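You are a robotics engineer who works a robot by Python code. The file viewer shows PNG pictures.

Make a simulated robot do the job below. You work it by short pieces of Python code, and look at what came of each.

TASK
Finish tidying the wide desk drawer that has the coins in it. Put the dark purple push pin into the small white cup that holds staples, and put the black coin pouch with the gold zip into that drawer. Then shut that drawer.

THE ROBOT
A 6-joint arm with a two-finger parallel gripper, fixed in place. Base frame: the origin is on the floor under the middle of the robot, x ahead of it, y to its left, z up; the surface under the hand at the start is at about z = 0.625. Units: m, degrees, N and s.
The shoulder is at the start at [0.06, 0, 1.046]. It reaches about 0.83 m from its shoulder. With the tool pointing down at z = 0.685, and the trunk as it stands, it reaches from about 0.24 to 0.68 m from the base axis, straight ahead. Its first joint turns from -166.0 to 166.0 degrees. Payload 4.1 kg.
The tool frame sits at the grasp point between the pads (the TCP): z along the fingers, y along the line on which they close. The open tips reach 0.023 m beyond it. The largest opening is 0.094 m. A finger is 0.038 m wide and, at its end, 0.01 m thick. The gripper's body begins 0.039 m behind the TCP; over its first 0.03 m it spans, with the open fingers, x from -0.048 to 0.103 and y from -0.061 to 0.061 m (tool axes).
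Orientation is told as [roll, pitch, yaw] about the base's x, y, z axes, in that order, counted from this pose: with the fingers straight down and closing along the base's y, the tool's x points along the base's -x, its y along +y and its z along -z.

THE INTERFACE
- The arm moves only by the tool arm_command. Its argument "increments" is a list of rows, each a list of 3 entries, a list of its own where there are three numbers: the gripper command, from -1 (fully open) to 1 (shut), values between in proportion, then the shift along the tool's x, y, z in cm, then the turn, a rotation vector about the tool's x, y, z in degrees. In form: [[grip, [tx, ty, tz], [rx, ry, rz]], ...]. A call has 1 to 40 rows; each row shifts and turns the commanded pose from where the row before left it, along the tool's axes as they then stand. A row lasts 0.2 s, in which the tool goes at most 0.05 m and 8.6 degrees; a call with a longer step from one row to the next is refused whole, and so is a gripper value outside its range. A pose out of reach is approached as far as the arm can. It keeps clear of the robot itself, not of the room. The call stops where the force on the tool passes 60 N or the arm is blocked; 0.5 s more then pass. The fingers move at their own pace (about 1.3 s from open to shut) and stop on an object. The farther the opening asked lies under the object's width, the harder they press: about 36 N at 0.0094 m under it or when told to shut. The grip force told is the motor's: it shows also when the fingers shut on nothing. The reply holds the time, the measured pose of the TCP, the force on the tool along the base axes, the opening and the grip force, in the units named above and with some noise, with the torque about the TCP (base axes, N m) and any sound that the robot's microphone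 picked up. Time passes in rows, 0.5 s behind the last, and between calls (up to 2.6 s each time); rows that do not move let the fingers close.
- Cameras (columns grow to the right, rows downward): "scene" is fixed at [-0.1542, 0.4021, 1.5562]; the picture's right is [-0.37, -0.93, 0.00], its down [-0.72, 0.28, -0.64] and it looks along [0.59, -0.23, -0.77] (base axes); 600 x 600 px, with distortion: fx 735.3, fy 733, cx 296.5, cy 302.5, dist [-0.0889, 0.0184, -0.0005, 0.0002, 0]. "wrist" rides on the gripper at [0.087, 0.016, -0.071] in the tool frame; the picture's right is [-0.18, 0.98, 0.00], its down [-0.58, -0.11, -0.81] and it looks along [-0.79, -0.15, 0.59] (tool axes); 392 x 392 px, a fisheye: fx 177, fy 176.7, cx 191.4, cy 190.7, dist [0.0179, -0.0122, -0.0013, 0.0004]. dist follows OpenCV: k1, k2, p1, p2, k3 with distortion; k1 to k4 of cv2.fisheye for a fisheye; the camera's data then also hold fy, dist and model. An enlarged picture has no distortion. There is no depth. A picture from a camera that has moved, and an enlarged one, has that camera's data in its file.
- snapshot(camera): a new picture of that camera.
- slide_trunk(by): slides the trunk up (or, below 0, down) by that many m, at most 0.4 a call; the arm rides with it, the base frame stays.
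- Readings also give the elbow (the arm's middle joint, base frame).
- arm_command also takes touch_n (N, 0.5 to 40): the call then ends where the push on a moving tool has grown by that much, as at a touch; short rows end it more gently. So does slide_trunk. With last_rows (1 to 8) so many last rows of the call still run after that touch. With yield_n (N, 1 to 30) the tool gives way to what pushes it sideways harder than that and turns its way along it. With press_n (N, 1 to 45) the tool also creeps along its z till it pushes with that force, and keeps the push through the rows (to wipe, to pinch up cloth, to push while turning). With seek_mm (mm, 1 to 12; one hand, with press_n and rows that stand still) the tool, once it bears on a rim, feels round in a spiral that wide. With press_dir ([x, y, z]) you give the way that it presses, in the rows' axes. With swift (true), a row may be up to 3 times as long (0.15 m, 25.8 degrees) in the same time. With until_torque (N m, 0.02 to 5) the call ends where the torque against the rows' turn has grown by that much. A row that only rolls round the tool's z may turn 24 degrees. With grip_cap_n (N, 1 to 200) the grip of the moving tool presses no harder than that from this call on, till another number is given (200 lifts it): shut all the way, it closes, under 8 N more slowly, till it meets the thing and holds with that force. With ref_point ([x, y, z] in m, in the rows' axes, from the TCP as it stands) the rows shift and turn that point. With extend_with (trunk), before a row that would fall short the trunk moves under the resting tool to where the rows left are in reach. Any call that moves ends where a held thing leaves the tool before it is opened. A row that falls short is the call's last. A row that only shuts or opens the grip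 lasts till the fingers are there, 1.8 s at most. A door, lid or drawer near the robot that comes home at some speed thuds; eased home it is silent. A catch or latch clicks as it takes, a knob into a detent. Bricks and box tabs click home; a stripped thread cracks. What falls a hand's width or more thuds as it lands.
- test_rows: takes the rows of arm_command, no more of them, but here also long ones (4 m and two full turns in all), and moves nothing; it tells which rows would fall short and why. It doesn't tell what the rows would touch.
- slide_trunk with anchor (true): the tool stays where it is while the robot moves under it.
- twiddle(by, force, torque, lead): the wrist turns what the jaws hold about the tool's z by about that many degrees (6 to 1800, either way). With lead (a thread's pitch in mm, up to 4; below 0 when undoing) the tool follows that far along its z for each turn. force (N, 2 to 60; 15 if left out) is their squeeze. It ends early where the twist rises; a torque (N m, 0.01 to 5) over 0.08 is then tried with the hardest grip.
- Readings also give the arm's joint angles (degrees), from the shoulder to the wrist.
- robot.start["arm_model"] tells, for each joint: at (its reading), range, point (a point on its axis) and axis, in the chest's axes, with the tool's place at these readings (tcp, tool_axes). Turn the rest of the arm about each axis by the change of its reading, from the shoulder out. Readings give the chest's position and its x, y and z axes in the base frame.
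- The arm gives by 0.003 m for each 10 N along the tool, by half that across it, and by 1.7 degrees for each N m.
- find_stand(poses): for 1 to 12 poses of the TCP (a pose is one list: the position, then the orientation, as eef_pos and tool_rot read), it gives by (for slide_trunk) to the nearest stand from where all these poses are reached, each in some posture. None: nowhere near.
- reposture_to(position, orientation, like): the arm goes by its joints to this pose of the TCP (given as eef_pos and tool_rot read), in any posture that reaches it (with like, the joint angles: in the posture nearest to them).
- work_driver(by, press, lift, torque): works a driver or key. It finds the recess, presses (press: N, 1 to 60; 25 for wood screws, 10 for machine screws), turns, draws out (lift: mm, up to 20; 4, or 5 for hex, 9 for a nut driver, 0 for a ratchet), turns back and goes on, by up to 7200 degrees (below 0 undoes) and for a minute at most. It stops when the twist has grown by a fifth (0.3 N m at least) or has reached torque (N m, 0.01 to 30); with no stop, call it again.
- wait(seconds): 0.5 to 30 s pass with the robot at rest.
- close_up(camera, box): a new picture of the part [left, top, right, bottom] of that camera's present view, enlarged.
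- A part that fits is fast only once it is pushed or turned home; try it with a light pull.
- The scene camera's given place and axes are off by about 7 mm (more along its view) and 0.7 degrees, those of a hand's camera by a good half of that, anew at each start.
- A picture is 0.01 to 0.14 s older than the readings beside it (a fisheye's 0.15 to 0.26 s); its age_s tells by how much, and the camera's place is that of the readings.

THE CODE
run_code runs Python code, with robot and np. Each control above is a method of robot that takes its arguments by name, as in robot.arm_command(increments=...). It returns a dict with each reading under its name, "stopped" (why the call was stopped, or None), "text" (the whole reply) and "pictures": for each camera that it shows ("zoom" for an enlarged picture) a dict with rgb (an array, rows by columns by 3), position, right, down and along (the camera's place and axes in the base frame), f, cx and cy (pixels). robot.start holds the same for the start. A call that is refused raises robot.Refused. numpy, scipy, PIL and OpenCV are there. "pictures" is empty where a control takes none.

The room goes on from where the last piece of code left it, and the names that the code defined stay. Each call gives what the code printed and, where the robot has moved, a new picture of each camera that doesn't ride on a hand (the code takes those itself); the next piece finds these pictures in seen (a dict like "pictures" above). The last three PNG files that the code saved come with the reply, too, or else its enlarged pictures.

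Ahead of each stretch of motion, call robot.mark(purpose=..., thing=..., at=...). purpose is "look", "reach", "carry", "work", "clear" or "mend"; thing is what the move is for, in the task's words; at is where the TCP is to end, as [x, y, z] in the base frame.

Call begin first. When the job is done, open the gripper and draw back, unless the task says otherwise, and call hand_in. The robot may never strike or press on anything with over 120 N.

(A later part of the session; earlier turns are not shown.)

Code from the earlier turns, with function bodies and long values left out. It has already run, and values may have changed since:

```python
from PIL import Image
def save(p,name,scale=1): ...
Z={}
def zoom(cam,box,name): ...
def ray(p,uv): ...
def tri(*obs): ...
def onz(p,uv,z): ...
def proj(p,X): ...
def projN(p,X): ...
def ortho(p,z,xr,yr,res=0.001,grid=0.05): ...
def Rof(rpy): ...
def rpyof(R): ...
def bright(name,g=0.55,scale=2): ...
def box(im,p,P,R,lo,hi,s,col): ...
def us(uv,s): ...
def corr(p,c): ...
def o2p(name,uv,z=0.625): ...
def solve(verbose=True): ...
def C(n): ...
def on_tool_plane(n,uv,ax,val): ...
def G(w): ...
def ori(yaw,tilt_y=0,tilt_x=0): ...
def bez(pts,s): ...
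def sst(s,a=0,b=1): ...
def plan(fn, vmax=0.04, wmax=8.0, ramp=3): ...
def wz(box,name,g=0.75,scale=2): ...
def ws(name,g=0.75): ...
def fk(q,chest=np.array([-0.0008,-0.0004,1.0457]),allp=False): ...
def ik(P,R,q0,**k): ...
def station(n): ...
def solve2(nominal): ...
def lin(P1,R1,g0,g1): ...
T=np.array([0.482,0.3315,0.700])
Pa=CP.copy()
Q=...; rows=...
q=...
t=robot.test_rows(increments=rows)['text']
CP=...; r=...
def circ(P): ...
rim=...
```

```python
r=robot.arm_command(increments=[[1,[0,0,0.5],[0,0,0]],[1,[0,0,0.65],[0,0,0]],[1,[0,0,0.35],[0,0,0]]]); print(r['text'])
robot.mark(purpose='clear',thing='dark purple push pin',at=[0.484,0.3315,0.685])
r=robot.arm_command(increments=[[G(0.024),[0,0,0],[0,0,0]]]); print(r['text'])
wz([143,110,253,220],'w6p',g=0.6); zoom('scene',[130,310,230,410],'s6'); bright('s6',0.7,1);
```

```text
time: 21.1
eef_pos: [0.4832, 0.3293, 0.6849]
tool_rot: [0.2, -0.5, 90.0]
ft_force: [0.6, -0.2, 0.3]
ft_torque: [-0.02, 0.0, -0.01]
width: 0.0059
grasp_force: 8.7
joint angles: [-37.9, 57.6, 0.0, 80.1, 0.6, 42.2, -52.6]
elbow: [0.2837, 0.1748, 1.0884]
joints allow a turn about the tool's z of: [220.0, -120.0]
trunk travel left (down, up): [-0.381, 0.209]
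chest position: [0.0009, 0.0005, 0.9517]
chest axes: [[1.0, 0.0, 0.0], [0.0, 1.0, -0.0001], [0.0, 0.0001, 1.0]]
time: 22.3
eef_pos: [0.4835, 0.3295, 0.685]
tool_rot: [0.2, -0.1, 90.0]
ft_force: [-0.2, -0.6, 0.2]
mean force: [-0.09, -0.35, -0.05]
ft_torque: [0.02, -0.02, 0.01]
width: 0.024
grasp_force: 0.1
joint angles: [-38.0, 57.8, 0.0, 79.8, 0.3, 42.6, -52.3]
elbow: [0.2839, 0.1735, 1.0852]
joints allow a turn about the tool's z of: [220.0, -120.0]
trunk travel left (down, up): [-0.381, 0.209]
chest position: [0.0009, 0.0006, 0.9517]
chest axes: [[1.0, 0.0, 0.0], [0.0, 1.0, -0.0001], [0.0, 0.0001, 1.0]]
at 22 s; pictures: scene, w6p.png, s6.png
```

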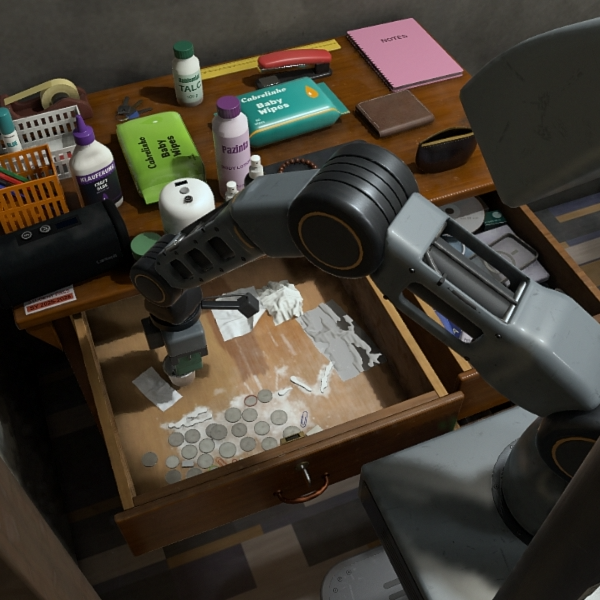

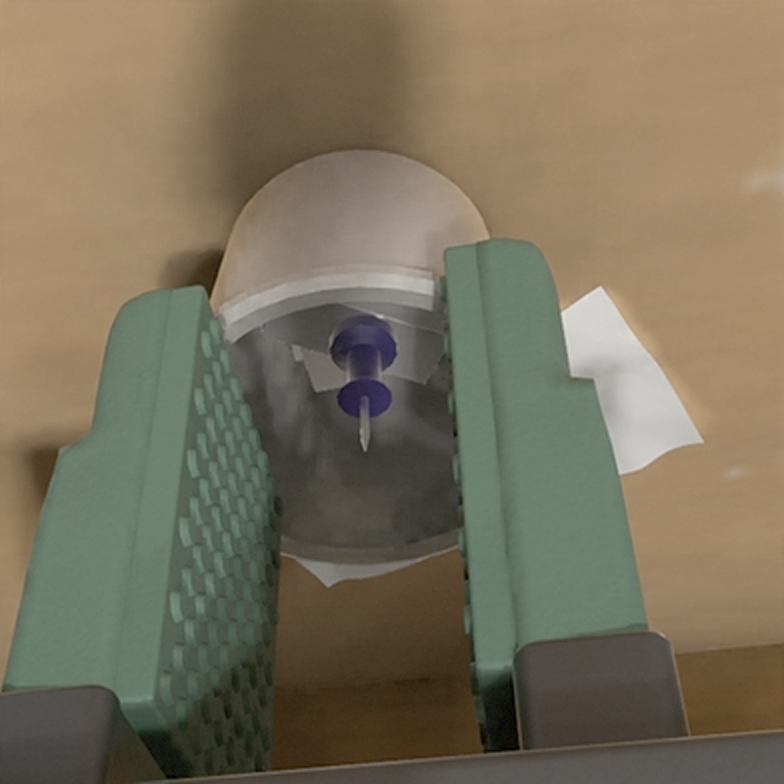

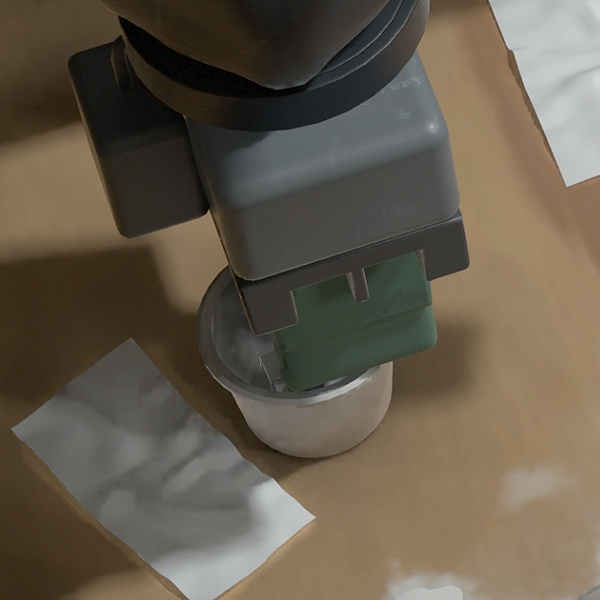

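```python
CP=np.array([0.4834,0.3300,0.685]); CR=ori(90); Pa=CP.copy()
T=np.array([0.632,-0.168,0.872])
rows,Q=plan(lambda s:(bez([Pa,[0.45,0.31,0.84],[0.38,-0.02,0.90],[0.62,-0.168,0.95],T],s),ori(90),G(0.024+0.046*sst(s,0.3,0.8))),vmax=0.045,ramp=2)
for P_,R_,g in Q: print(P_)
t=robot.test_rows(increments=rows)['text']; print(len(rows),t)
assert all(P_[0]<0.495 for P_,_,_ in Q if P_[1]>0.04)
if 'every row' in t:
    robot.mark(purpose='reach',thing='black coin pouch with the gold zip',at=[0.632,-0.168,0.805])
    r=robot.arm_command(increments=rows); print(r['text']); CP,CR=Q[-1][0],Q[-1][1]
    ws('w7'); wz([123,70,273,220],'w7p',g=0.55); zoom('scene',[130,310,230,410],'s7'); bright('s7',0.75,1)
```

```text
[0.4834 0.33   0.685 ]
[0.4802 0.3272 0.6989]
[0.4736 0.3164 0.7249]
[0.4646 0.2905 0.7586]
[0.458  0.2577 0.7863]
[0.4544 0.2211 0.8097]
[0.4539 0.1824 0.8296]
[0.4567 0.1426 0.847 ]
[0.4628 0.1022 0.8622]
[0.4724 0.0619 0.8754]
[0.4855 0.0219 0.8867]
[ 0.5022 -0.0172  0.8961]
[ 0.5227 -0.0549  0.9033]
[ 0.547  -0.0907  0.9077]
[ 0.5752 -0.1239  0.9081]
[ 0.6068 -0.1526  0.9007]
[ 0.6268 -0.166   0.8852]
[ 0.632 -0.168  0.872]
17 every row is in reach
time: 26.1
eef_pos: [0.6313, -0.1687, 0.8713]
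tool_rot: [0.4, -0.2, 90.1]
ft_force: [0.0, -0.1, 0.2]
ft_torque: [0.01, 0.01, -0.02]
width: 0.0702
grasp_force: 0.1
joint angles: [16.4, 51.0, 0.0, 57.0, 0.2, 72.4, -106.6]
elbow: [0.3143, -0.0721, 1.1191]
joints allow a turn about the tool's z of: [270.0, -60.0]
trunk travel left (down, up): [-0.381, 0.209]
chest position: [0.0009, 0.0004, 0.9517]
chest axes: [[1.0, 0.0, -0.0001], [0.0, 1.0, 0.0], [0.0001, 0.0, 1.0]]
at 26 s; pictures: scene, w7.png, w7p.png, s7.png
```

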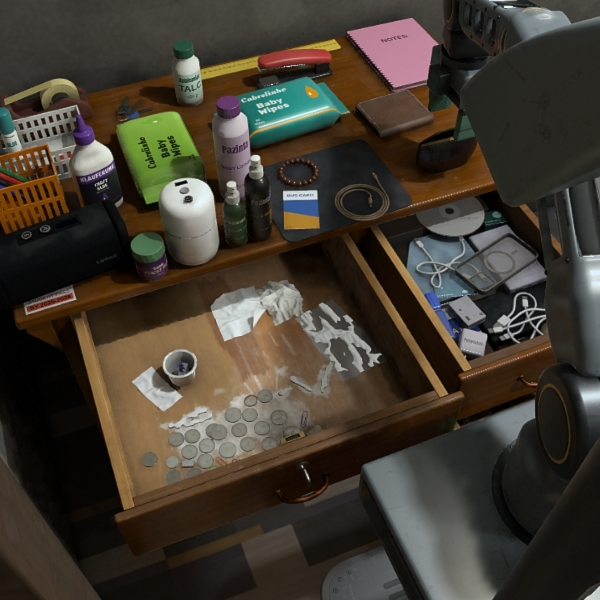

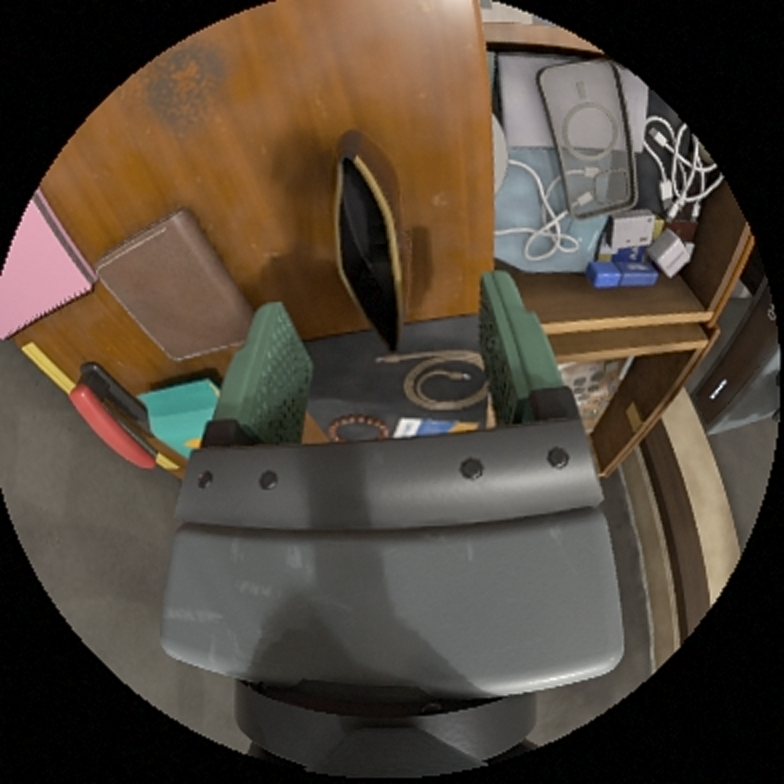

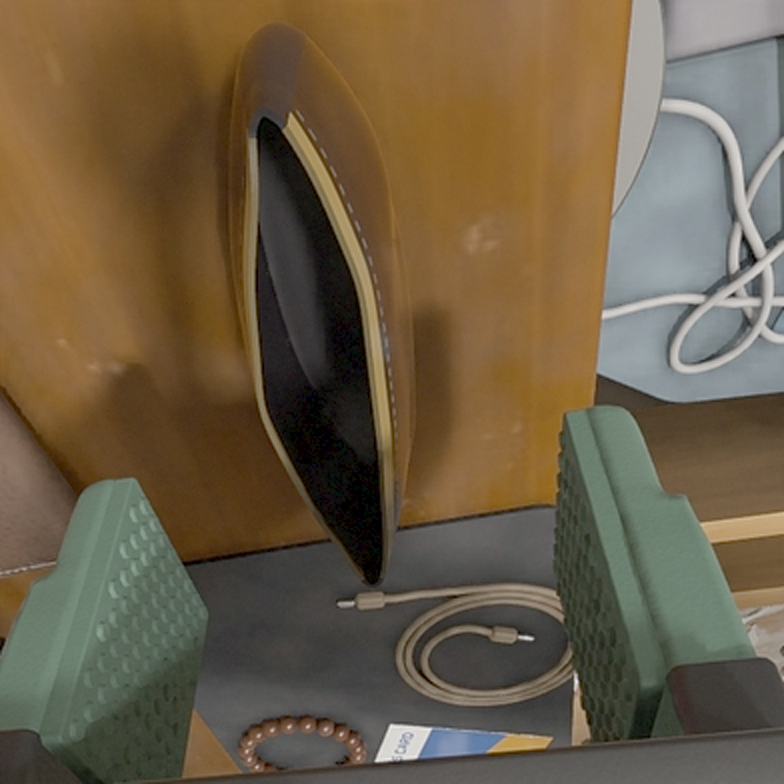

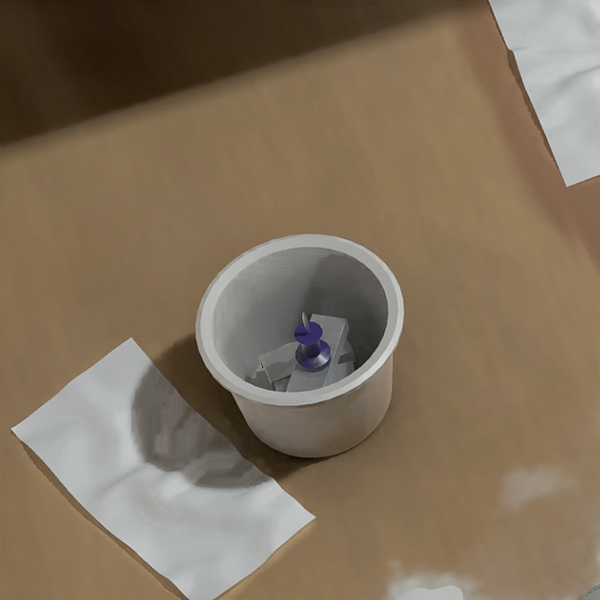

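```python
print('end R',tri((C('sb'),(464,172)),(C('w7p'),us((267,115),2))))
print('end L',tri((C('sb'),(119,262)),(C('w7p'),us((373,585),2))))
print('desk spot',tri((C('sb'),(331,469)),(C('w7p'),us((480,239),2))),tri((C('sb'),(103,263)),(C('w7p'),us((103,368),2))))
print('sides',[onz(C('w7p'),us(uv,2),0.82) for uv in [(258,400),(375,310)]],[onz(C('w7p'),us(uv,2),0.785) for uv in [(229,220),(400,240),(272,23)]])
zoom('scene',[60,190,460,590],'sfull2')
Image.fromarray(ortho(C('sfull2'),0.6235,(0.3,0.68),(0.0,0.48),0.0005)).save('oa.png')
zoom('scene',[0,230,160,390],'sl'); bright('sl',0.5,1.3)
zoom('scene',[300,170,460,330],'sr'); bright('sr',0.5,1.3);
```

```text
end R (array([ 0.6366, -0.224 ,  0.8157]), [0.001, 0.001])
end L (array([ 0.6375, -0.1172,  0.8166]), [0.0005, 0.0005])
desk spot (array([ 0.6002, -0.1722,  0.7558]), [0.0006, 0.0006]) (array([ 0.7081, -0.1567,  0.7539]), [0.0008, 0.0008])
sides [array([ 0.6501, -0.1803,  0.82  ]), array([ 0.6244, -0.1941,  0.82  ])] [array([ 0.6531, -0.1998,  0.785 ]), array([ 0.6189, -0.1893,  0.785 ]), array([ 0.6359, -0.2286,  0.785 ])]
at 26 s; pictures: oa.png, sl.png, sr.png
```

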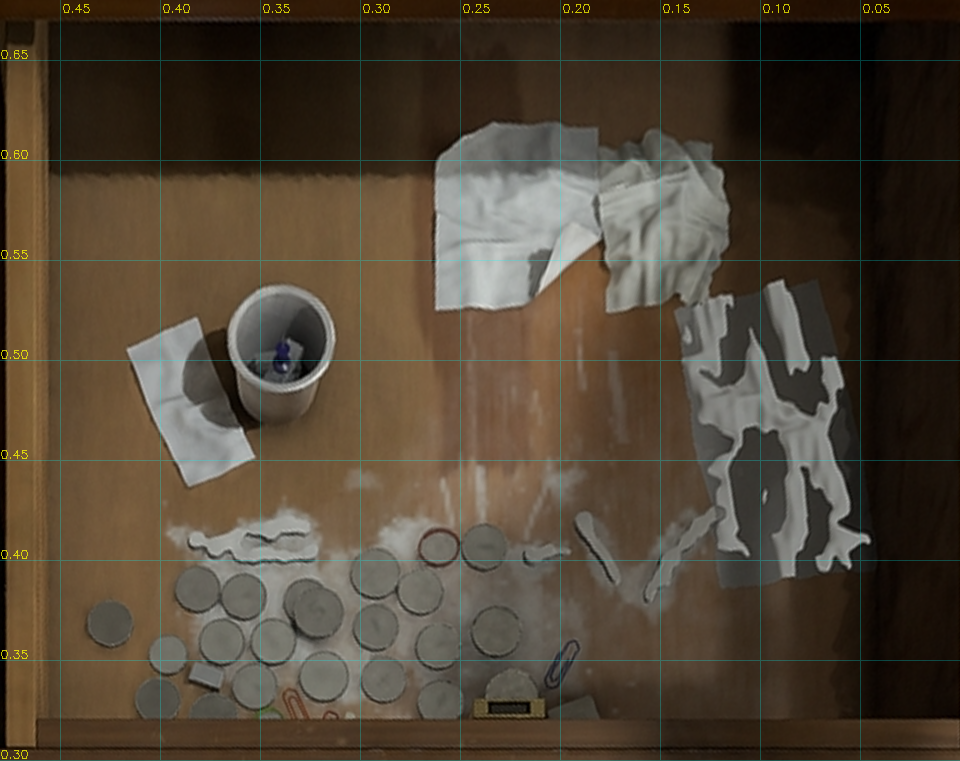

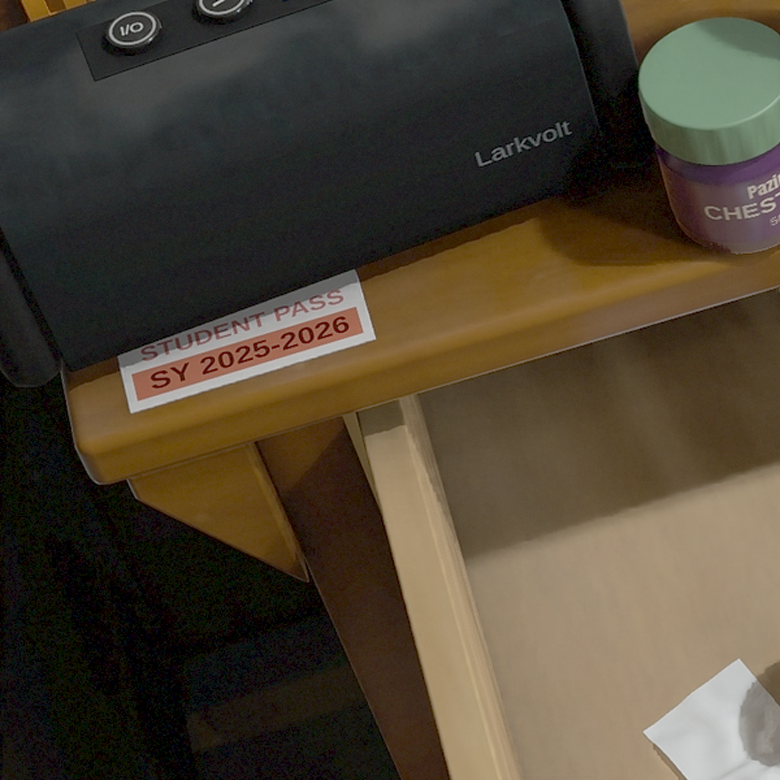

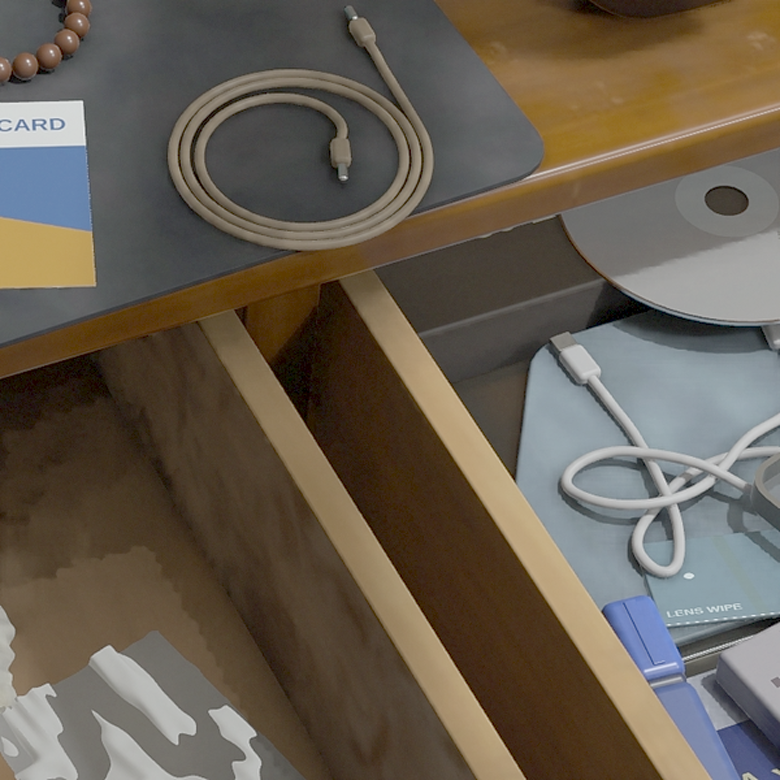

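```python
CP=np.array([0.6316,-0.1684,0.8716]); CR=Rof([0.2,-0.1,90.05])
rows,Q=plan(lin([0.6355,-0.1705,0.796],ori(90),G(0.07),G(0.056)),vmax=0.02,ramp=2)
robot.mark(purpose='reach',thing='black coin pouch with the gold zip',at=[0.6355,-0.1705,0.796])
r=robot.arm_command(increments=rows,grip_cap_n=10); print(r['text']); CP,CR=Q[-1][0],Q[-1][1]
wz([113,100,273,260],'w8a',g=0.55)
if r['stopped'] is None and np.linalg.norm(r['ft_force'])<3:
    r=robot.arm_command(increments=[[1,[0,0,0],[0,0,0]]],grip_cap_n=10); print(r['text'])
    wz([113,100,273,260],'w8b',g=0.55); ws('w8')
```

```text
time: 27.8
eef_pos: [0.6355, -0.1694, 0.7956]
tool_rot: [0.1, -0.4, 90.1]
ft_force: [0.3, 0.0, 0.8]
ft_torque: [-0.02, 0.0, 0.02]
width: 0.058
grasp_force: 0.0
joint angles: [16.5, 57.2, 0.0, 59.0, 0.2, 64.0, -106.7]
elbow: [0.3302, -0.0829, 1.0898]
joints allow a turn about the tool's z of: [270.0, -60.0]
trunk travel left (down, up): [-0.381, 0.209]
chest position: [0.0009, 0.0004, 0.9517]
chest axes: [[1.0, 0.0, 0.0], [0.0, 1.0, 0.0], [0.0, 0.0, 1.0]]
time: 31.7
eef_pos: [0.6355, -0.1694, 0.7955]
tool_rot: [-0.2, -0.1, 90.0]
ft_force: [-0.3, 0.1, 0.5]
mean force: [-0.1, -0.14, 0.22]
ft_torque: [0.06, 0.0, 0.01]
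width: 0.0027
grasp_force: 27.2
joint angles: [16.4, 57.0, 0.0, 59.3, 0.1, 63.5, -106.6]
elbow: [0.3314, -0.0791, 1.0884]
joints allow a turn about the tool's z of: [270.0, -60.0]
trunk travel left (down, up): [-0.381, 0.209]
chest position: [0.001, 0.0004, 0.9517]
chest axes: [[1.0, 0.0, -0.0001], [0.0, 1.0, 0.0], [0.0001, 0.0, 1.0]]
at 32 s; pictures: scene, w8a.png, w8b.png, w8.png
```

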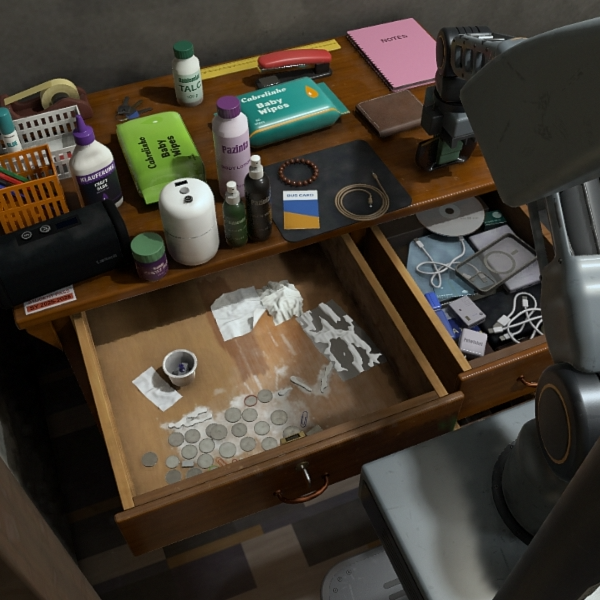

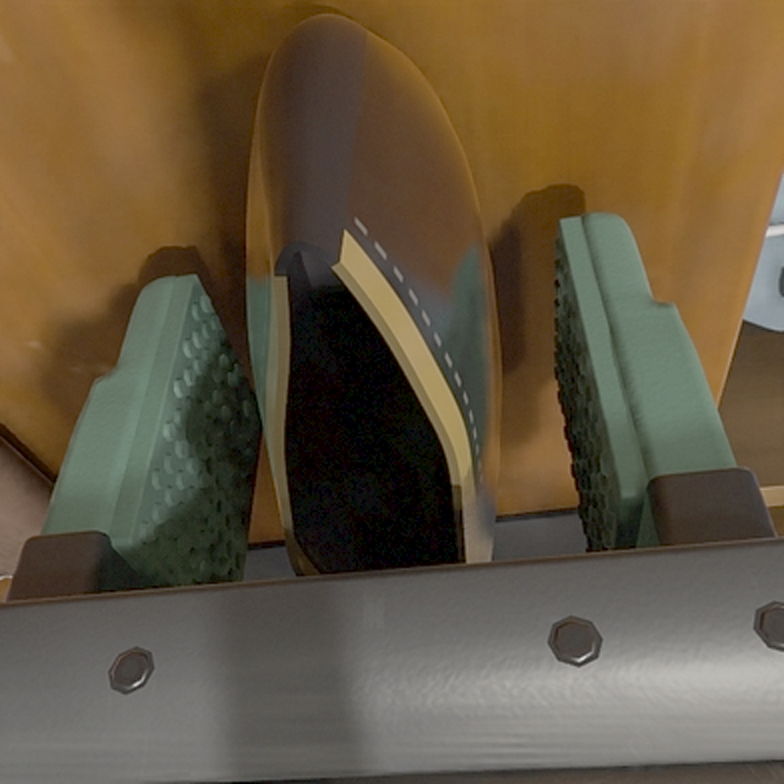

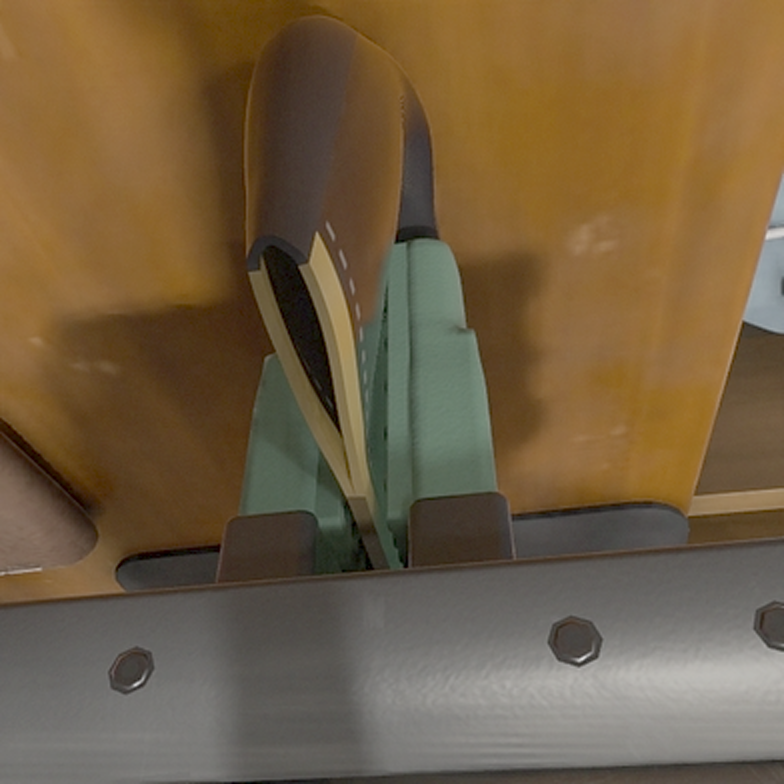

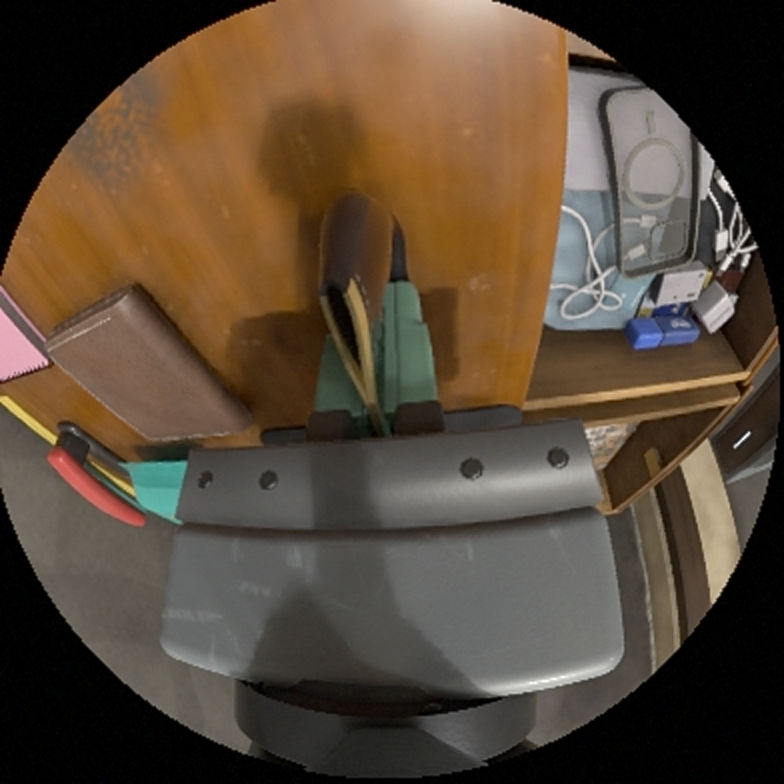

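```python
CP=np.array([0.6355,-0.1698,0.7957]); Pa=CP.copy()
T=np.array([0.472,0.222,0.682])
rows,Q=plan(lambda s:(bez([Pa,Pa+[0,0,0.12],[0.39,-0.03,0.87],[0.472,0.235,0.87],T],s),ori(90),1.0),vmax=0.035,ramp=3)
for P_,R_,g in Q: print(P_)
t=robot.test_rows(increments=rows)['text']; print(len(rows),t)
assert all(P_[0]<0.495 for P_,_,_ in Q if P_[1]>0.04)
if 'every row' in t:
    robot.mark(purpose='carry',thing='black coin pouch with the gold zip',at=[0.472,0.222,0.663])
    r=robot.arm_command(increments=rows); print(r['text']); CP,CR=Q[-1][0],Q[-1][1]
    ws('w9'); zoom('scene',[190,260,340,410],'s9'); bright('s9',0.65,1)
```

```text
[ 0.6355 -0.1698  0.7957]
[ 0.635  -0.1695  0.8043]
[ 0.6309 -0.1669  0.8206]
[ 0.6178 -0.1577  0.8406]
[ 0.5948 -0.1387  0.8572]
[ 0.5713 -0.1155  0.8662]
[ 0.5492 -0.0896  0.8706]
[ 0.5292 -0.0617  0.8717]
[ 0.5116 -0.0323  0.8703]
[ 0.4966 -0.0017  0.8666]
[0.4843 0.0298 0.8609]
[0.4747 0.0618 0.8529]
[0.4681 0.0938 0.8425]
[0.4642 0.1252 0.8291]
[0.463  0.1549 0.812 ]
[0.4641 0.1816 0.7906]
[0.4669 0.2031 0.7641]
[0.4699 0.217  0.7329]
[0.4714 0.2218 0.7077]
[0.4719 0.2224 0.6906]
[0.472 0.222 0.682]
20 every row is in reach
time: 36.1
eef_pos: [0.472, 0.2218, 0.6835]
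tool_rot: [-0.3, -0.1, 90.0]
ft_force: [0.6, -0.4, -0.1]
ft_torque: [-0.02, -0.02, -0.01]
width: 0.003
grasp_force: 11.4
joint angles: [-28.3, 49.3, 0.0, 99.1, 0.0, 31.4, -61.8]
elbow: [0.2882, 0.1249, 1.1278]
joints allow a turn about the tool's z of: [230.0, -110.0]
trunk travel left (down, up): [-0.381, 0.209]
chest position: [0.0009, 0.0005, 0.9517]
chest axes: [[1.0, 0.0, 0.0], [0.0, 1.0, -0.0001], [0.0, 0.0001, 1.0]]
at 36 s; pictures: scene, w9.png, s9.png
```

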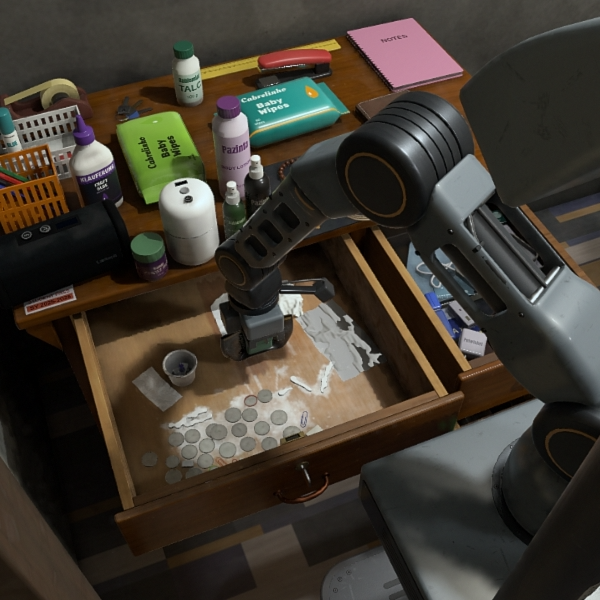

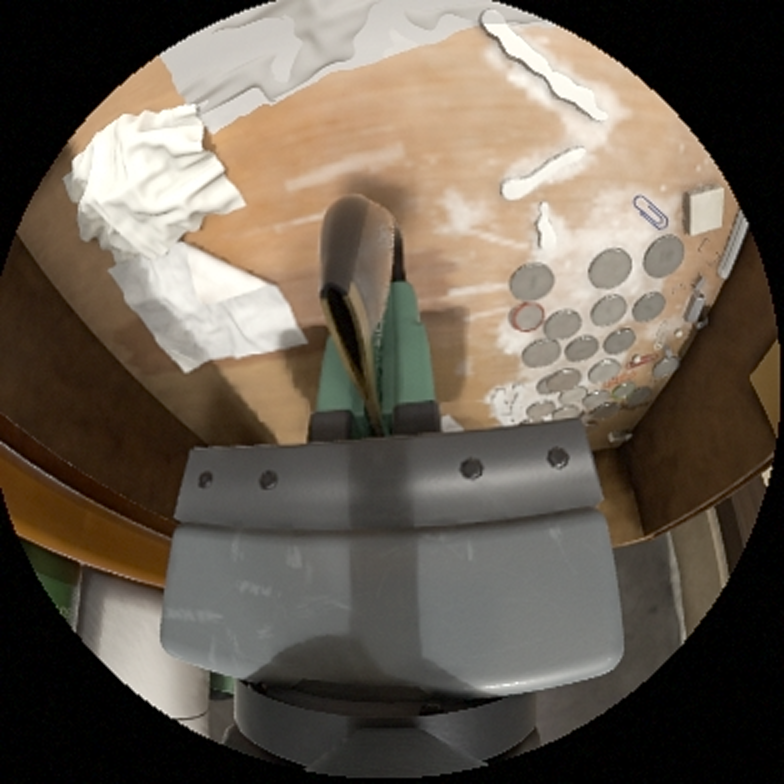

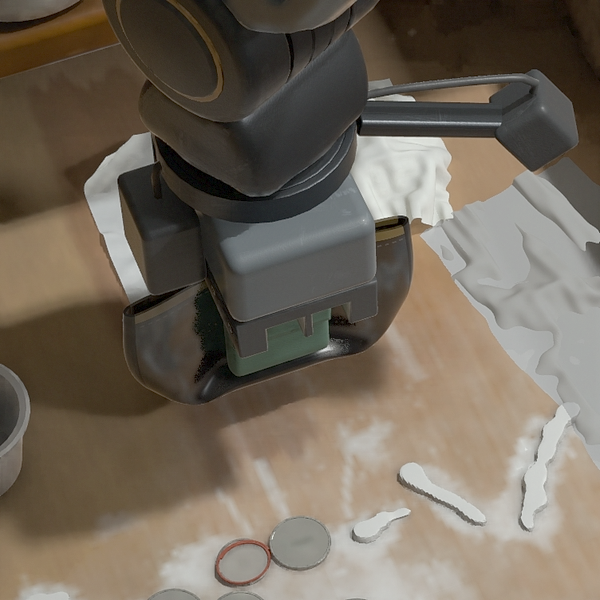

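```python
r=robot.arm_command(increments=[[1,[0,0,d],[0,0,0]] for d in (0.5,0.5,0.4,0.3,0.2,0.15,0.15,0.1)],touch_n=1.5); print(r['text'])
wz([113,70,273,230],'w10',g=0.6); zoom('scene',[190,260,340,410],'s10'); bright('s10',0.65,1);
```

```text
time: 37.9
eef_pos: [0.472, 0.2219, 0.6597]
tool_rot: [-0.3, -0.1, 90.0]
ft_force: [0.4, 0.3, 0.3]
ft_torque: [0.0, 0.0, 0.01]
width: 0.003
grasp_force: 11.5
joint angles: [-28.3, 52.7, 0.0, 97.7, 0.0, 29.4, -61.8]
elbow: [0.2979, 0.1302, 1.1126]
joints allow a turn about the tool's z of: [230.0, -110.0]
trunk travel left (down, up): [-0.381, 0.209]
chest position: [0.0009, 0.0005, 0.9517]
chest axes: [[1.0, 0.0, 0.0], [0.0, 1.0, -0.0001], [0.0, 0.0001, 1.0]]
at 38 s; pictures: scene, w10.png, s10.png
```

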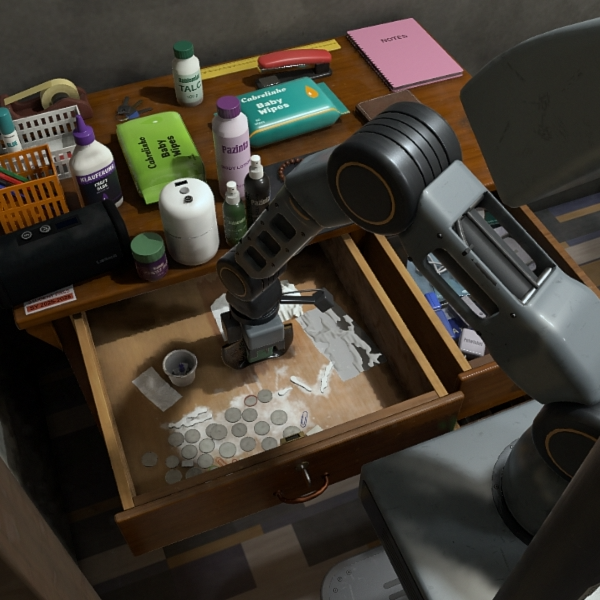

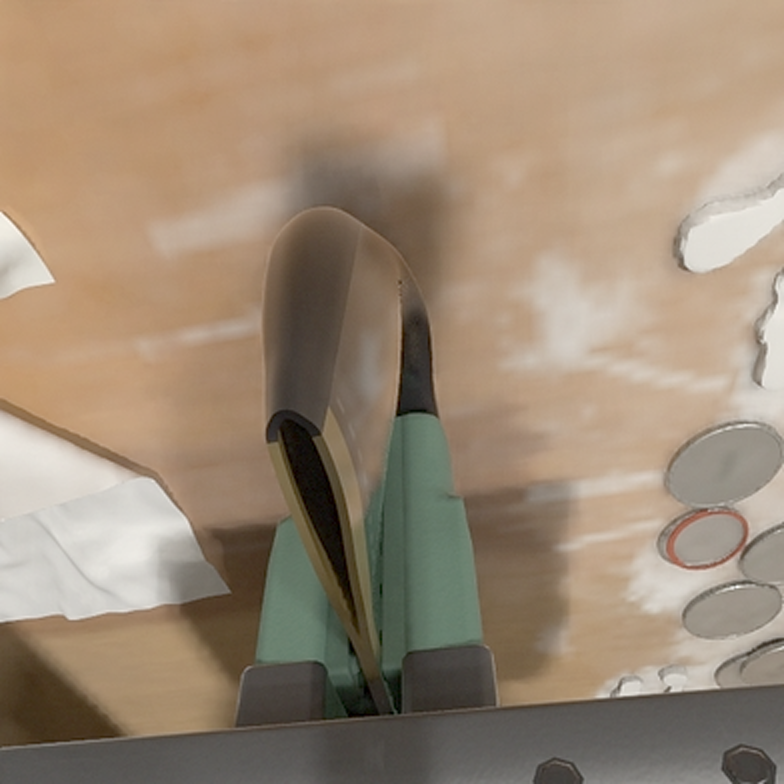

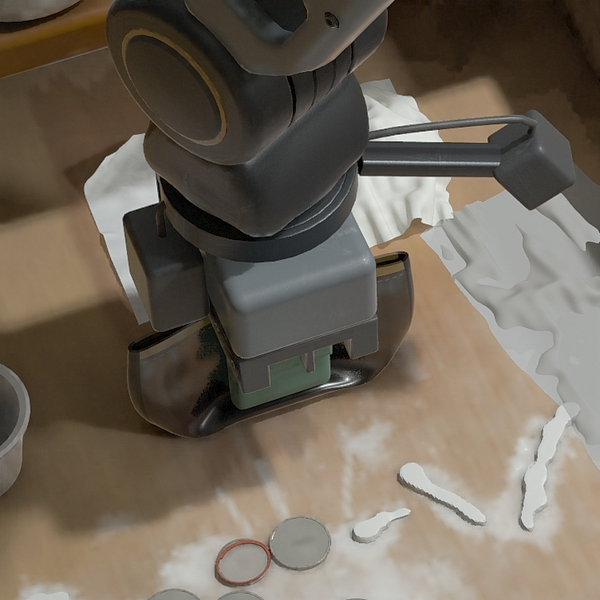

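```python
r=robot.arm_command(increments=[[1,[0,0,d],[0,0,0]] for d in (0.1,0.1,0.1,0.1,0.1)],touch_n=1.2); print(r['text'])
wz([113,70,273,230],'w10',g=0.6); zoom('scene',[190,260,340,410],'s10'); bright('s10',0.65,1);
```

```text
time: 39.4
eef_pos: [0.473, 0.2231, 0.6552]
tool_rot: [-0.3, -0.1, 90.0]
ft_force: [-0.5, -0.8, 1.7]
ft_torque: [0.03, -0.03, 0.01]
width: 0.003
grasp_force: 11.4
joint angles: [-28.3, 53.4, 0.0, 97.3, 0.0, 29.1, -61.8]
elbow: [0.3016, 0.1278, 1.1086]
joints allow a turn about the tool's z of: [230.0, -110.0]
trunk travel left (down, up): [-0.381, 0.209]
chest position: [0.0008, 0.0005, 0.9517]
chest axes: [[1.0, 0.0, 0.0001], [0.0, 1.0, -0.0001], [-0.0001, 0.0001, 1.0]]
at 39 s; pictures: scene, w10.png, s10.png
```

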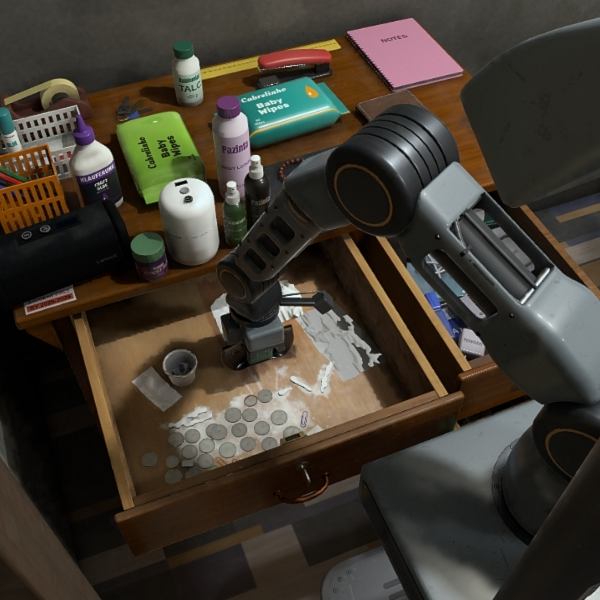

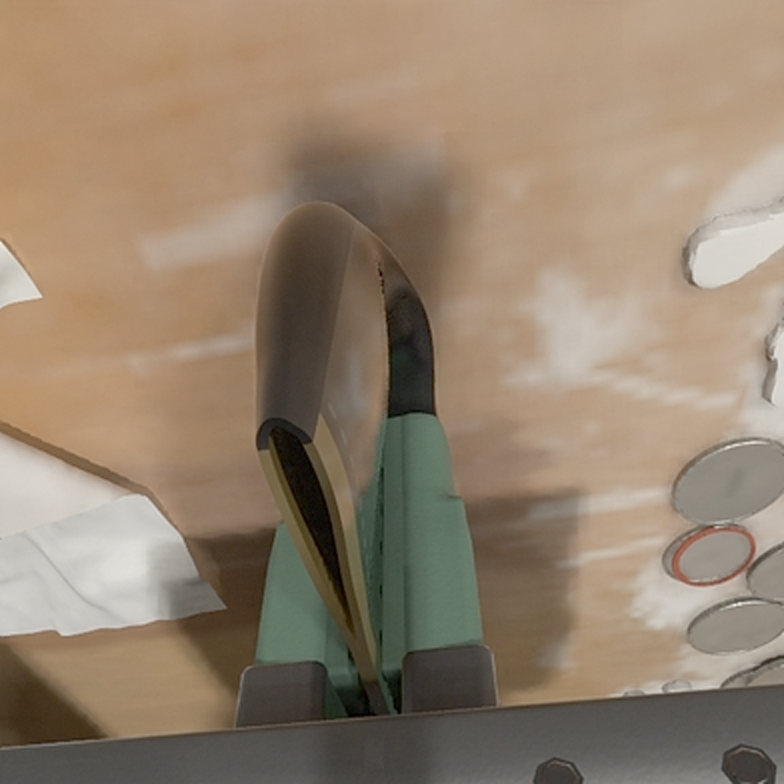

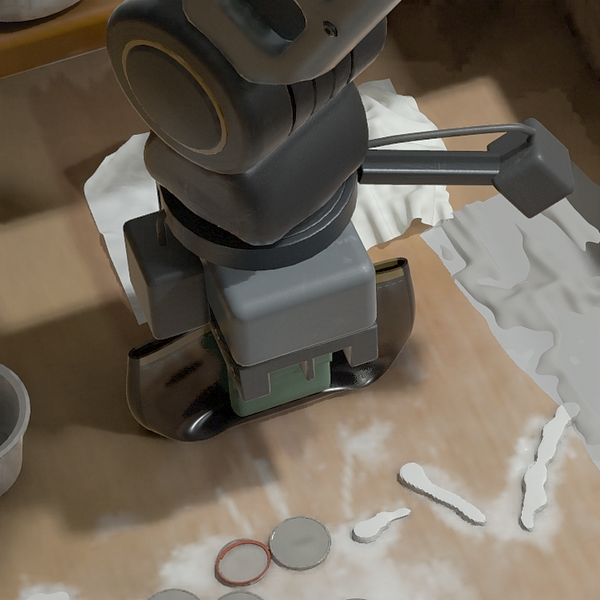

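```python
robot.mark(purpose='clear',thing='black coin pouch with the gold zip',at=[0.472,0.222,0.661])
r=robot.arm_command(increments=[[G(w_),[0,0,-d],[0,0,0]] for w_,d in ((0.013,0.15),(0.018,0.15),(0.024,0.05),(0.031,0.05),(0.039,0.05),(0.049,0.05),(0.06,0.05))]); print(r['text'])
wz([113,70,273,230],'w11',g=0.6); zoom('scene',[190,260,340,410],'s11'); bright('s11',0.65,1);
```

```text
time: 41.2
eef_pos: [0.4731, 0.2229, 0.66]
tool_rot: [-0.2, 0.0, 90.0]
ft_force: [0.0, -0.3, -1.3]
ft_torque: [-0.01, 0.02, -0.02]
width: 0.0603
grasp_force: 0.1
joint angles: [-28.3, 52.6, 0.0, 97.7, -0.1, 29.5, -61.7]
elbow: [0.2975, 0.1295, 1.1103]
joints allow a turn about the tool's z of: [230.0, -110.0]
trunk travel left (down, up): [-0.381, 0.209]
chest position: [0.0008, 0.0005, 0.9517]
chest axes: [[1.0, 0.0, 0.0001], [0.0, 1.0, -0.0001], [-0.0001, 0.0001, 1.0]]
at 41 s; pictures: scene, w11.png, s11.png
```

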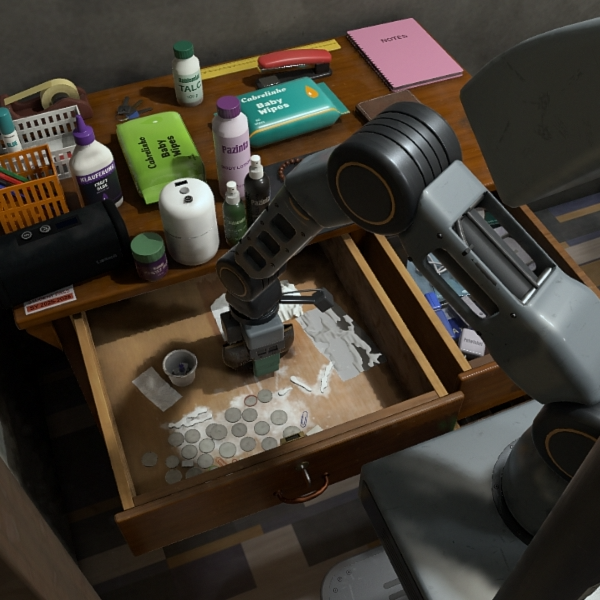

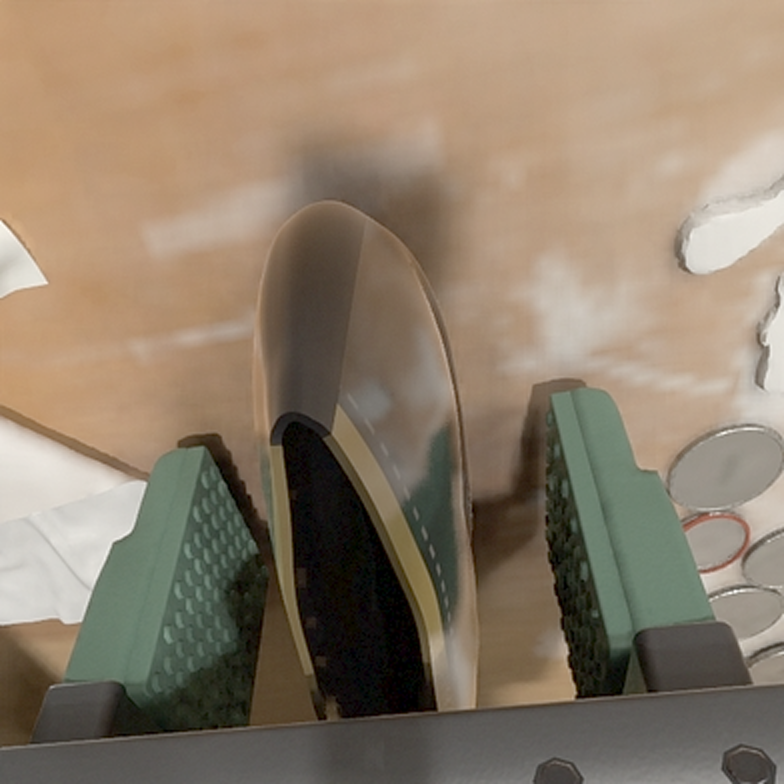

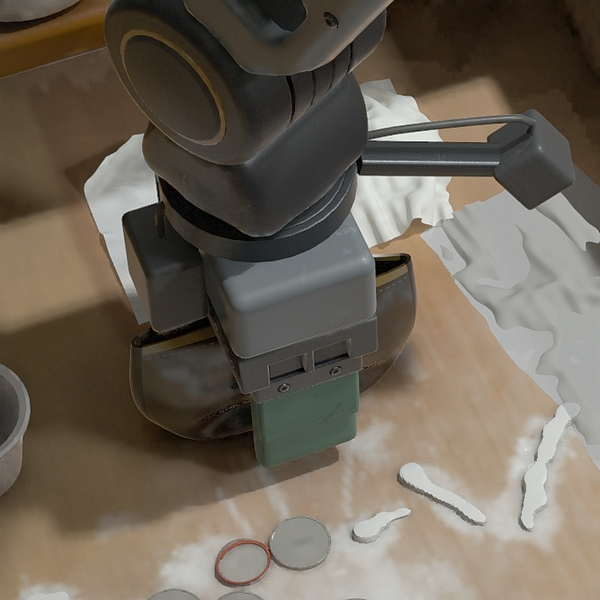

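```python
def onp(p,uv,ax,val):
    o,d=ray(p,uv); return (o+d*(val-o[ax])/d[ax]).round(4)
e=onz(C('sr'),us((341,280),1.3),0.723); print('rdrawer wall',e,onz(C('sr'),us((600,700),1.3),0.723))
print('frame',onp(C('sr'),us((322,287),1.3),1,e[1]),onp(C('sr'),us((306,425),1.3),1,e[1]))
print('desk edge',onz(C('sr'),us((700,140),1.3),0.758),onp(C('sr'),us((700,172),1.3),0,0.566))
print('panel',onz(C('z1'),(33,533),0.728),onp(C('sfull'),(110,548),0,0.245))
ch=np.array(r['chest position'])
CP=np.array([0.4727,0.2226,0.6603]); CR=ori(90); Pa=CP.copy()
for tilt,yy in ((58,0.35),(45,0.35),(35,0.35)):
    T=np.array([0.200,yy,0.690])
    fn=lambda s:(bez([Pa,Pa+[0,0,0.14],[0.44,0.27,0.86],[0.16,yy+0.01,0.88],[0.165,yy,0.75],T],s),ori(90,-tilt*sst(s,0.15,0.9)),G(0.06*(1-sst(s,0.2,0.7))))
    rows,Q=plan(fn,vmax=0.04,ramp=3)
    print(tilt,len(rows),robot.test_rows(increments=rows+[[1,(100*Q[-1][1].T@np.array([0.37,0,0])).tolist(),[0,0,0]]])['text'])
    if tilt==58:
        q=r['joint angles']
        for P_,R_,g in Q+[(T+[d,0,0],Q[-1][1],1) for d in (0.1,0.2,0.3,0.36)]:
            q,c=ik(P_,R_,q,chest=ch); pts=fk(q,ch,True)[2]; print(P_,round(g,2),q,'elbow',pts[3].round(2),'wrist',pts[5].round(2))
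```

```text
rdrawer wall [ 0.5797 -0.0094  0.723 ] [ 0.3907 -0.0051  0.723 ]
frame [ 0.5922 -0.0094  0.7082] [ 0.5947 -0.0094  0.6378]
desk edge [ 0.5628 -0.1283  0.758 ] [ 0.566  -0.1332  0.7393]
panel [0.2493 0.4801 0.728 ] [0.245  0.4845 0.6088]
58 16 every row is in reach
[0.4727 0.2226 0.6603] -0.28 [-28.3  52.7  -0.   97.8  -0.   29.6 -61.6] elbow [0.3  0.13 1.11] wrist [0.47 0.22 0.84]
[0.4726 0.2227 0.6702] -0.28 [-28.4  51.2   0.   98.3  -0.   30.5 -61.6] elbow [0.29 0.13 1.12] wrist [0.47 0.22 0.85]
[0.4719 0.2235 0.6899] -0.28 [-28.5  48.3  -0.   99.4  -0.   32.3 -61.5] elbow [0.29 0.12 1.13] wrist [0.47 0.22 0.87]
[0.4683 0.2267 0.7191] -0.28 [-29.   44.    0.  100.9  -0.   35.  -60.9] elbow [0.27 0.12 1.15] wrist [0.47 0.23 0.9 ]
[0.4565 0.235  0.7557] -0.28 [-30.7  38.4   0.  103.2  -0.1  38.3 -59.3] elbow [0.25 0.11 1.17] wrist [0.46 0.24 0.93]
[0.4349 0.2475 0.786 ] -0.25 [-34.   32.2  -0.  107.6  -2.1  38.3 -54.4] elbow [0.22 0.11 1.2 ] wrist [0.43 0.25 0.96]
[0.4056 0.2624 0.8077] -0.11 [-39.1  26.1  -0.  113.5  -7.8  35.1 -44.7] elbow [0.19 0.11 1.22] wrist [0.38 0.26 0.98]
[0.3719 0.2778 0.8211] 0.11 [-45.7  20.9  -0.  119.6 -18.5  31.4 -29.1] elbow [0.16 0.1  1.23] wrist [0.33 0.28 0.99]
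[0.3361 0.293  0.8276] 0.36 [-53.9  17.5   0.  125.  -34.5  29.7  -7.1] elbow [0.14 0.1  1.24] wrist [0.27 0.29 0.99]
[0.2994 0.3076 0.8276] 0.61 [-63.1  16.5   0.  128.9 -52.   32.1  17.5] elbow [0.12 0.11 1.24] wrist [0.22 0.31 0.98]
[0.2637 0.3212 0.8209] 0.83 [-72.8  18.5  -0.  131.  -64.9  38.2  38.3] elbow [0.1  0.13 1.24] wrist [0.16 0.32 0.96]
[0.2307 0.3331 0.8069] 0.97 [-81.9  23.7   0.  130.8 -72.   46.   53.7] elbow [0.08 0.16 1.22] wrist [0.11 0.33 0.93]
[0.2025 0.3431 0.7824] 1.0 [-89.5  31.9   0.  128.5 -75.5  53.9  65.5] elbow [0.06 0.2  1.2 ] wrist [0.06 0.34 0.89]
[0.1875 0.3489 0.7468] 1.0 [-93.6  41.5   0.  124.7 -77.9  58.9  73.9] elbow [0.05 0.23 1.16] wrist [0.04 0.35 0.84]
[0.1891 0.3501 0.7174] 1.0 [-93.6  47.5   0.  122.2 -80.2  59.2  78. ] elbow [0.04 0.25 1.14] wrist [0.04 0.35 0.81]
[0.1955 0.3501 0.6988] 1.0 [-92.5  50.9  -0.  120.7 -82.3  58.7  80.2] elbow [0.05 0.27 1.12] wrist [0.05 0.35 0.79]
[0.2  0.35 0.69] 1.0 [-91.8  52.5   0.  119.9 -83.6  58.5  81.2] elbow [0.05 0.27 1.11] wrist [0.05 0.35 0.78]
[0.3  0.35 0.69] 1 [-75.7  53.1   0.  117.7 -98.4  56.2  79.2] elbow [0.13 0.26 1.11] wrist [0.15 0.35 0.78]
[0.4  0.35 0.69] 1 [ -61.6   55.2   -0.   110.1 -108.9   52.    73.5] elbow [0.19 0.24 1.1 ] wrist [0.25 0.35 0.78]
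[0.5  0.35 0.69] 1 [ -50.4   59.5   -0.    97.2 -113.7   45.5   64.7] elbow [0.24 0.22 1.08] wrist [0.35 0.35 0.78]
[0.56 0.35 0.69] 1 [ -45.    63.6   -0.    86.7 -113.2   40.8   57.5] elbow [0.27 0.21 1.06] wrist [0.41 0.35 0.78]
45 16 every row is in reach
35 16 every row is in reach
at 41 s; pictures: scene
```

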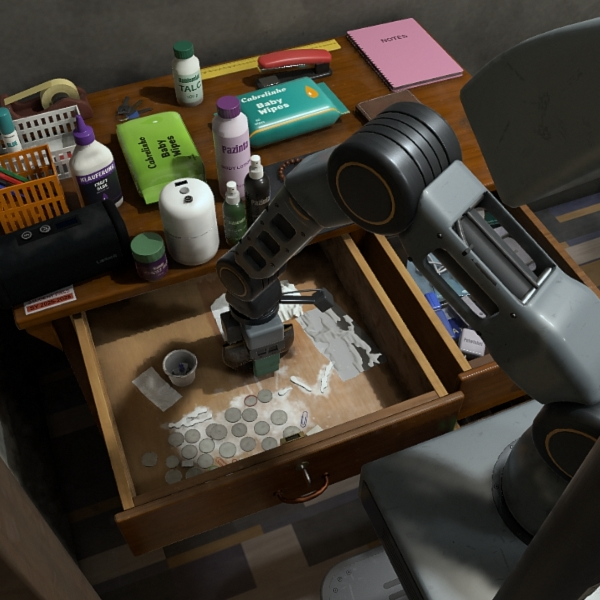

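```python
T=np.array([0.207,0.35,0.672])
fn=lambda s:(bez([Pa,Pa+[0,0,0.13],[0.44,0.27,0.84],[0.19,0.36,0.85],[0.18,0.35,0.76],T],s),ori(90,-45*sst(s,0.15,0.9)),G(0.06*(1-sst(s,0.2,0.7))))
rows,Q=plan(fn,vmax=0.038,ramp=3)
for P_,R_,g in Q: print(P_,round(g,2),(P_+R_@np.array([0,-0.01-(1-g)*0.0235,0.023])))
t=robot.test_rows(increments=rows)['text']; print(t)
if 'every row' in t:
    robot.mark(purpose='reach',thing='wide desk drawer',at=T.tolist())
    r=robot.arm_command(increments=rows); print(r['text']); CP,CR=Q[-1][0],Q[-1][1]
    ws('w12')
```

```text
[0.4727 0.2226 0.6603] -0.28 [0.5127 0.2226 0.6373]
[0.4726 0.2227 0.6697] -0.28 [0.5126 0.2227 0.6467]
[0.4718 0.2236 0.6886] -0.28 [0.5118 0.2236 0.6656]
[0.4682 0.227  0.7164] -0.28 [0.5082 0.227  0.6934]
[0.4559 0.2361 0.7507] -0.28 [0.4959 0.2361 0.7278]
[0.4339 0.2496 0.778 ] -0.24 [0.4738 0.2496 0.7565]
[0.405  0.2652 0.7964] -0.07 [0.4425 0.2652 0.7774]
[0.3726 0.281  0.8072] 0.16 [0.4063 0.281  0.7906]
[0.3385 0.2964 0.8119] 0.42 [0.3679 0.2964 0.7968]
[0.3037 0.311  0.8108] 0.66 [0.3292 0.311  0.7966]
[0.2693 0.3245 0.8035] 0.88 [0.2919 0.3245 0.7898]
[0.237  0.3365 0.7884] 1.0 [0.2587 0.3365 0.7757]
[0.2111 0.3454 0.7629] 1.0 [0.2339 0.3454 0.7523]
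[0.1993 0.3496 0.7277] 1.0 [0.2226 0.3496 0.7184]
[0.2004 0.3501 0.6995] 1.0 [0.2238 0.3501 0.6903]
[0.2044 0.35   0.6811] 1.0 [0.2277 0.35   0.6719]
[0.207 0.35  0.672] 1.0 [0.2303 0.35   0.6628]
every row is in reach
time: 45.0
eef_pos: [0.2068, 0.3494, 0.671]
tool_rot: [-45.2, 0.0, 90.2]
ft_force: [-0.6, 0.1, -0.5]
ft_torque: [0.0, 0.01, 0.0]
width: 0.0189
grasp_force: 0.1
joint angles: [-86.4, 50.2, 0.0, 121.0, -84.9, 45.3, 77.5]
elbow: [0.0758, 0.2609, 1.1216]
joints allow a turn about the tool's z of: [90.0, -250.0]
trunk travel left (down, up): [-0.381, 0.209]
chest position: [0.0008, 0.0005, 0.9517]
chest axes: [[1.0, 0.0, 0.0001], [0.0, 1.0, -0.0001], [-0.0001, 0.0001, 1.0]]
at 45 s; pictures: scene, w12.png
```

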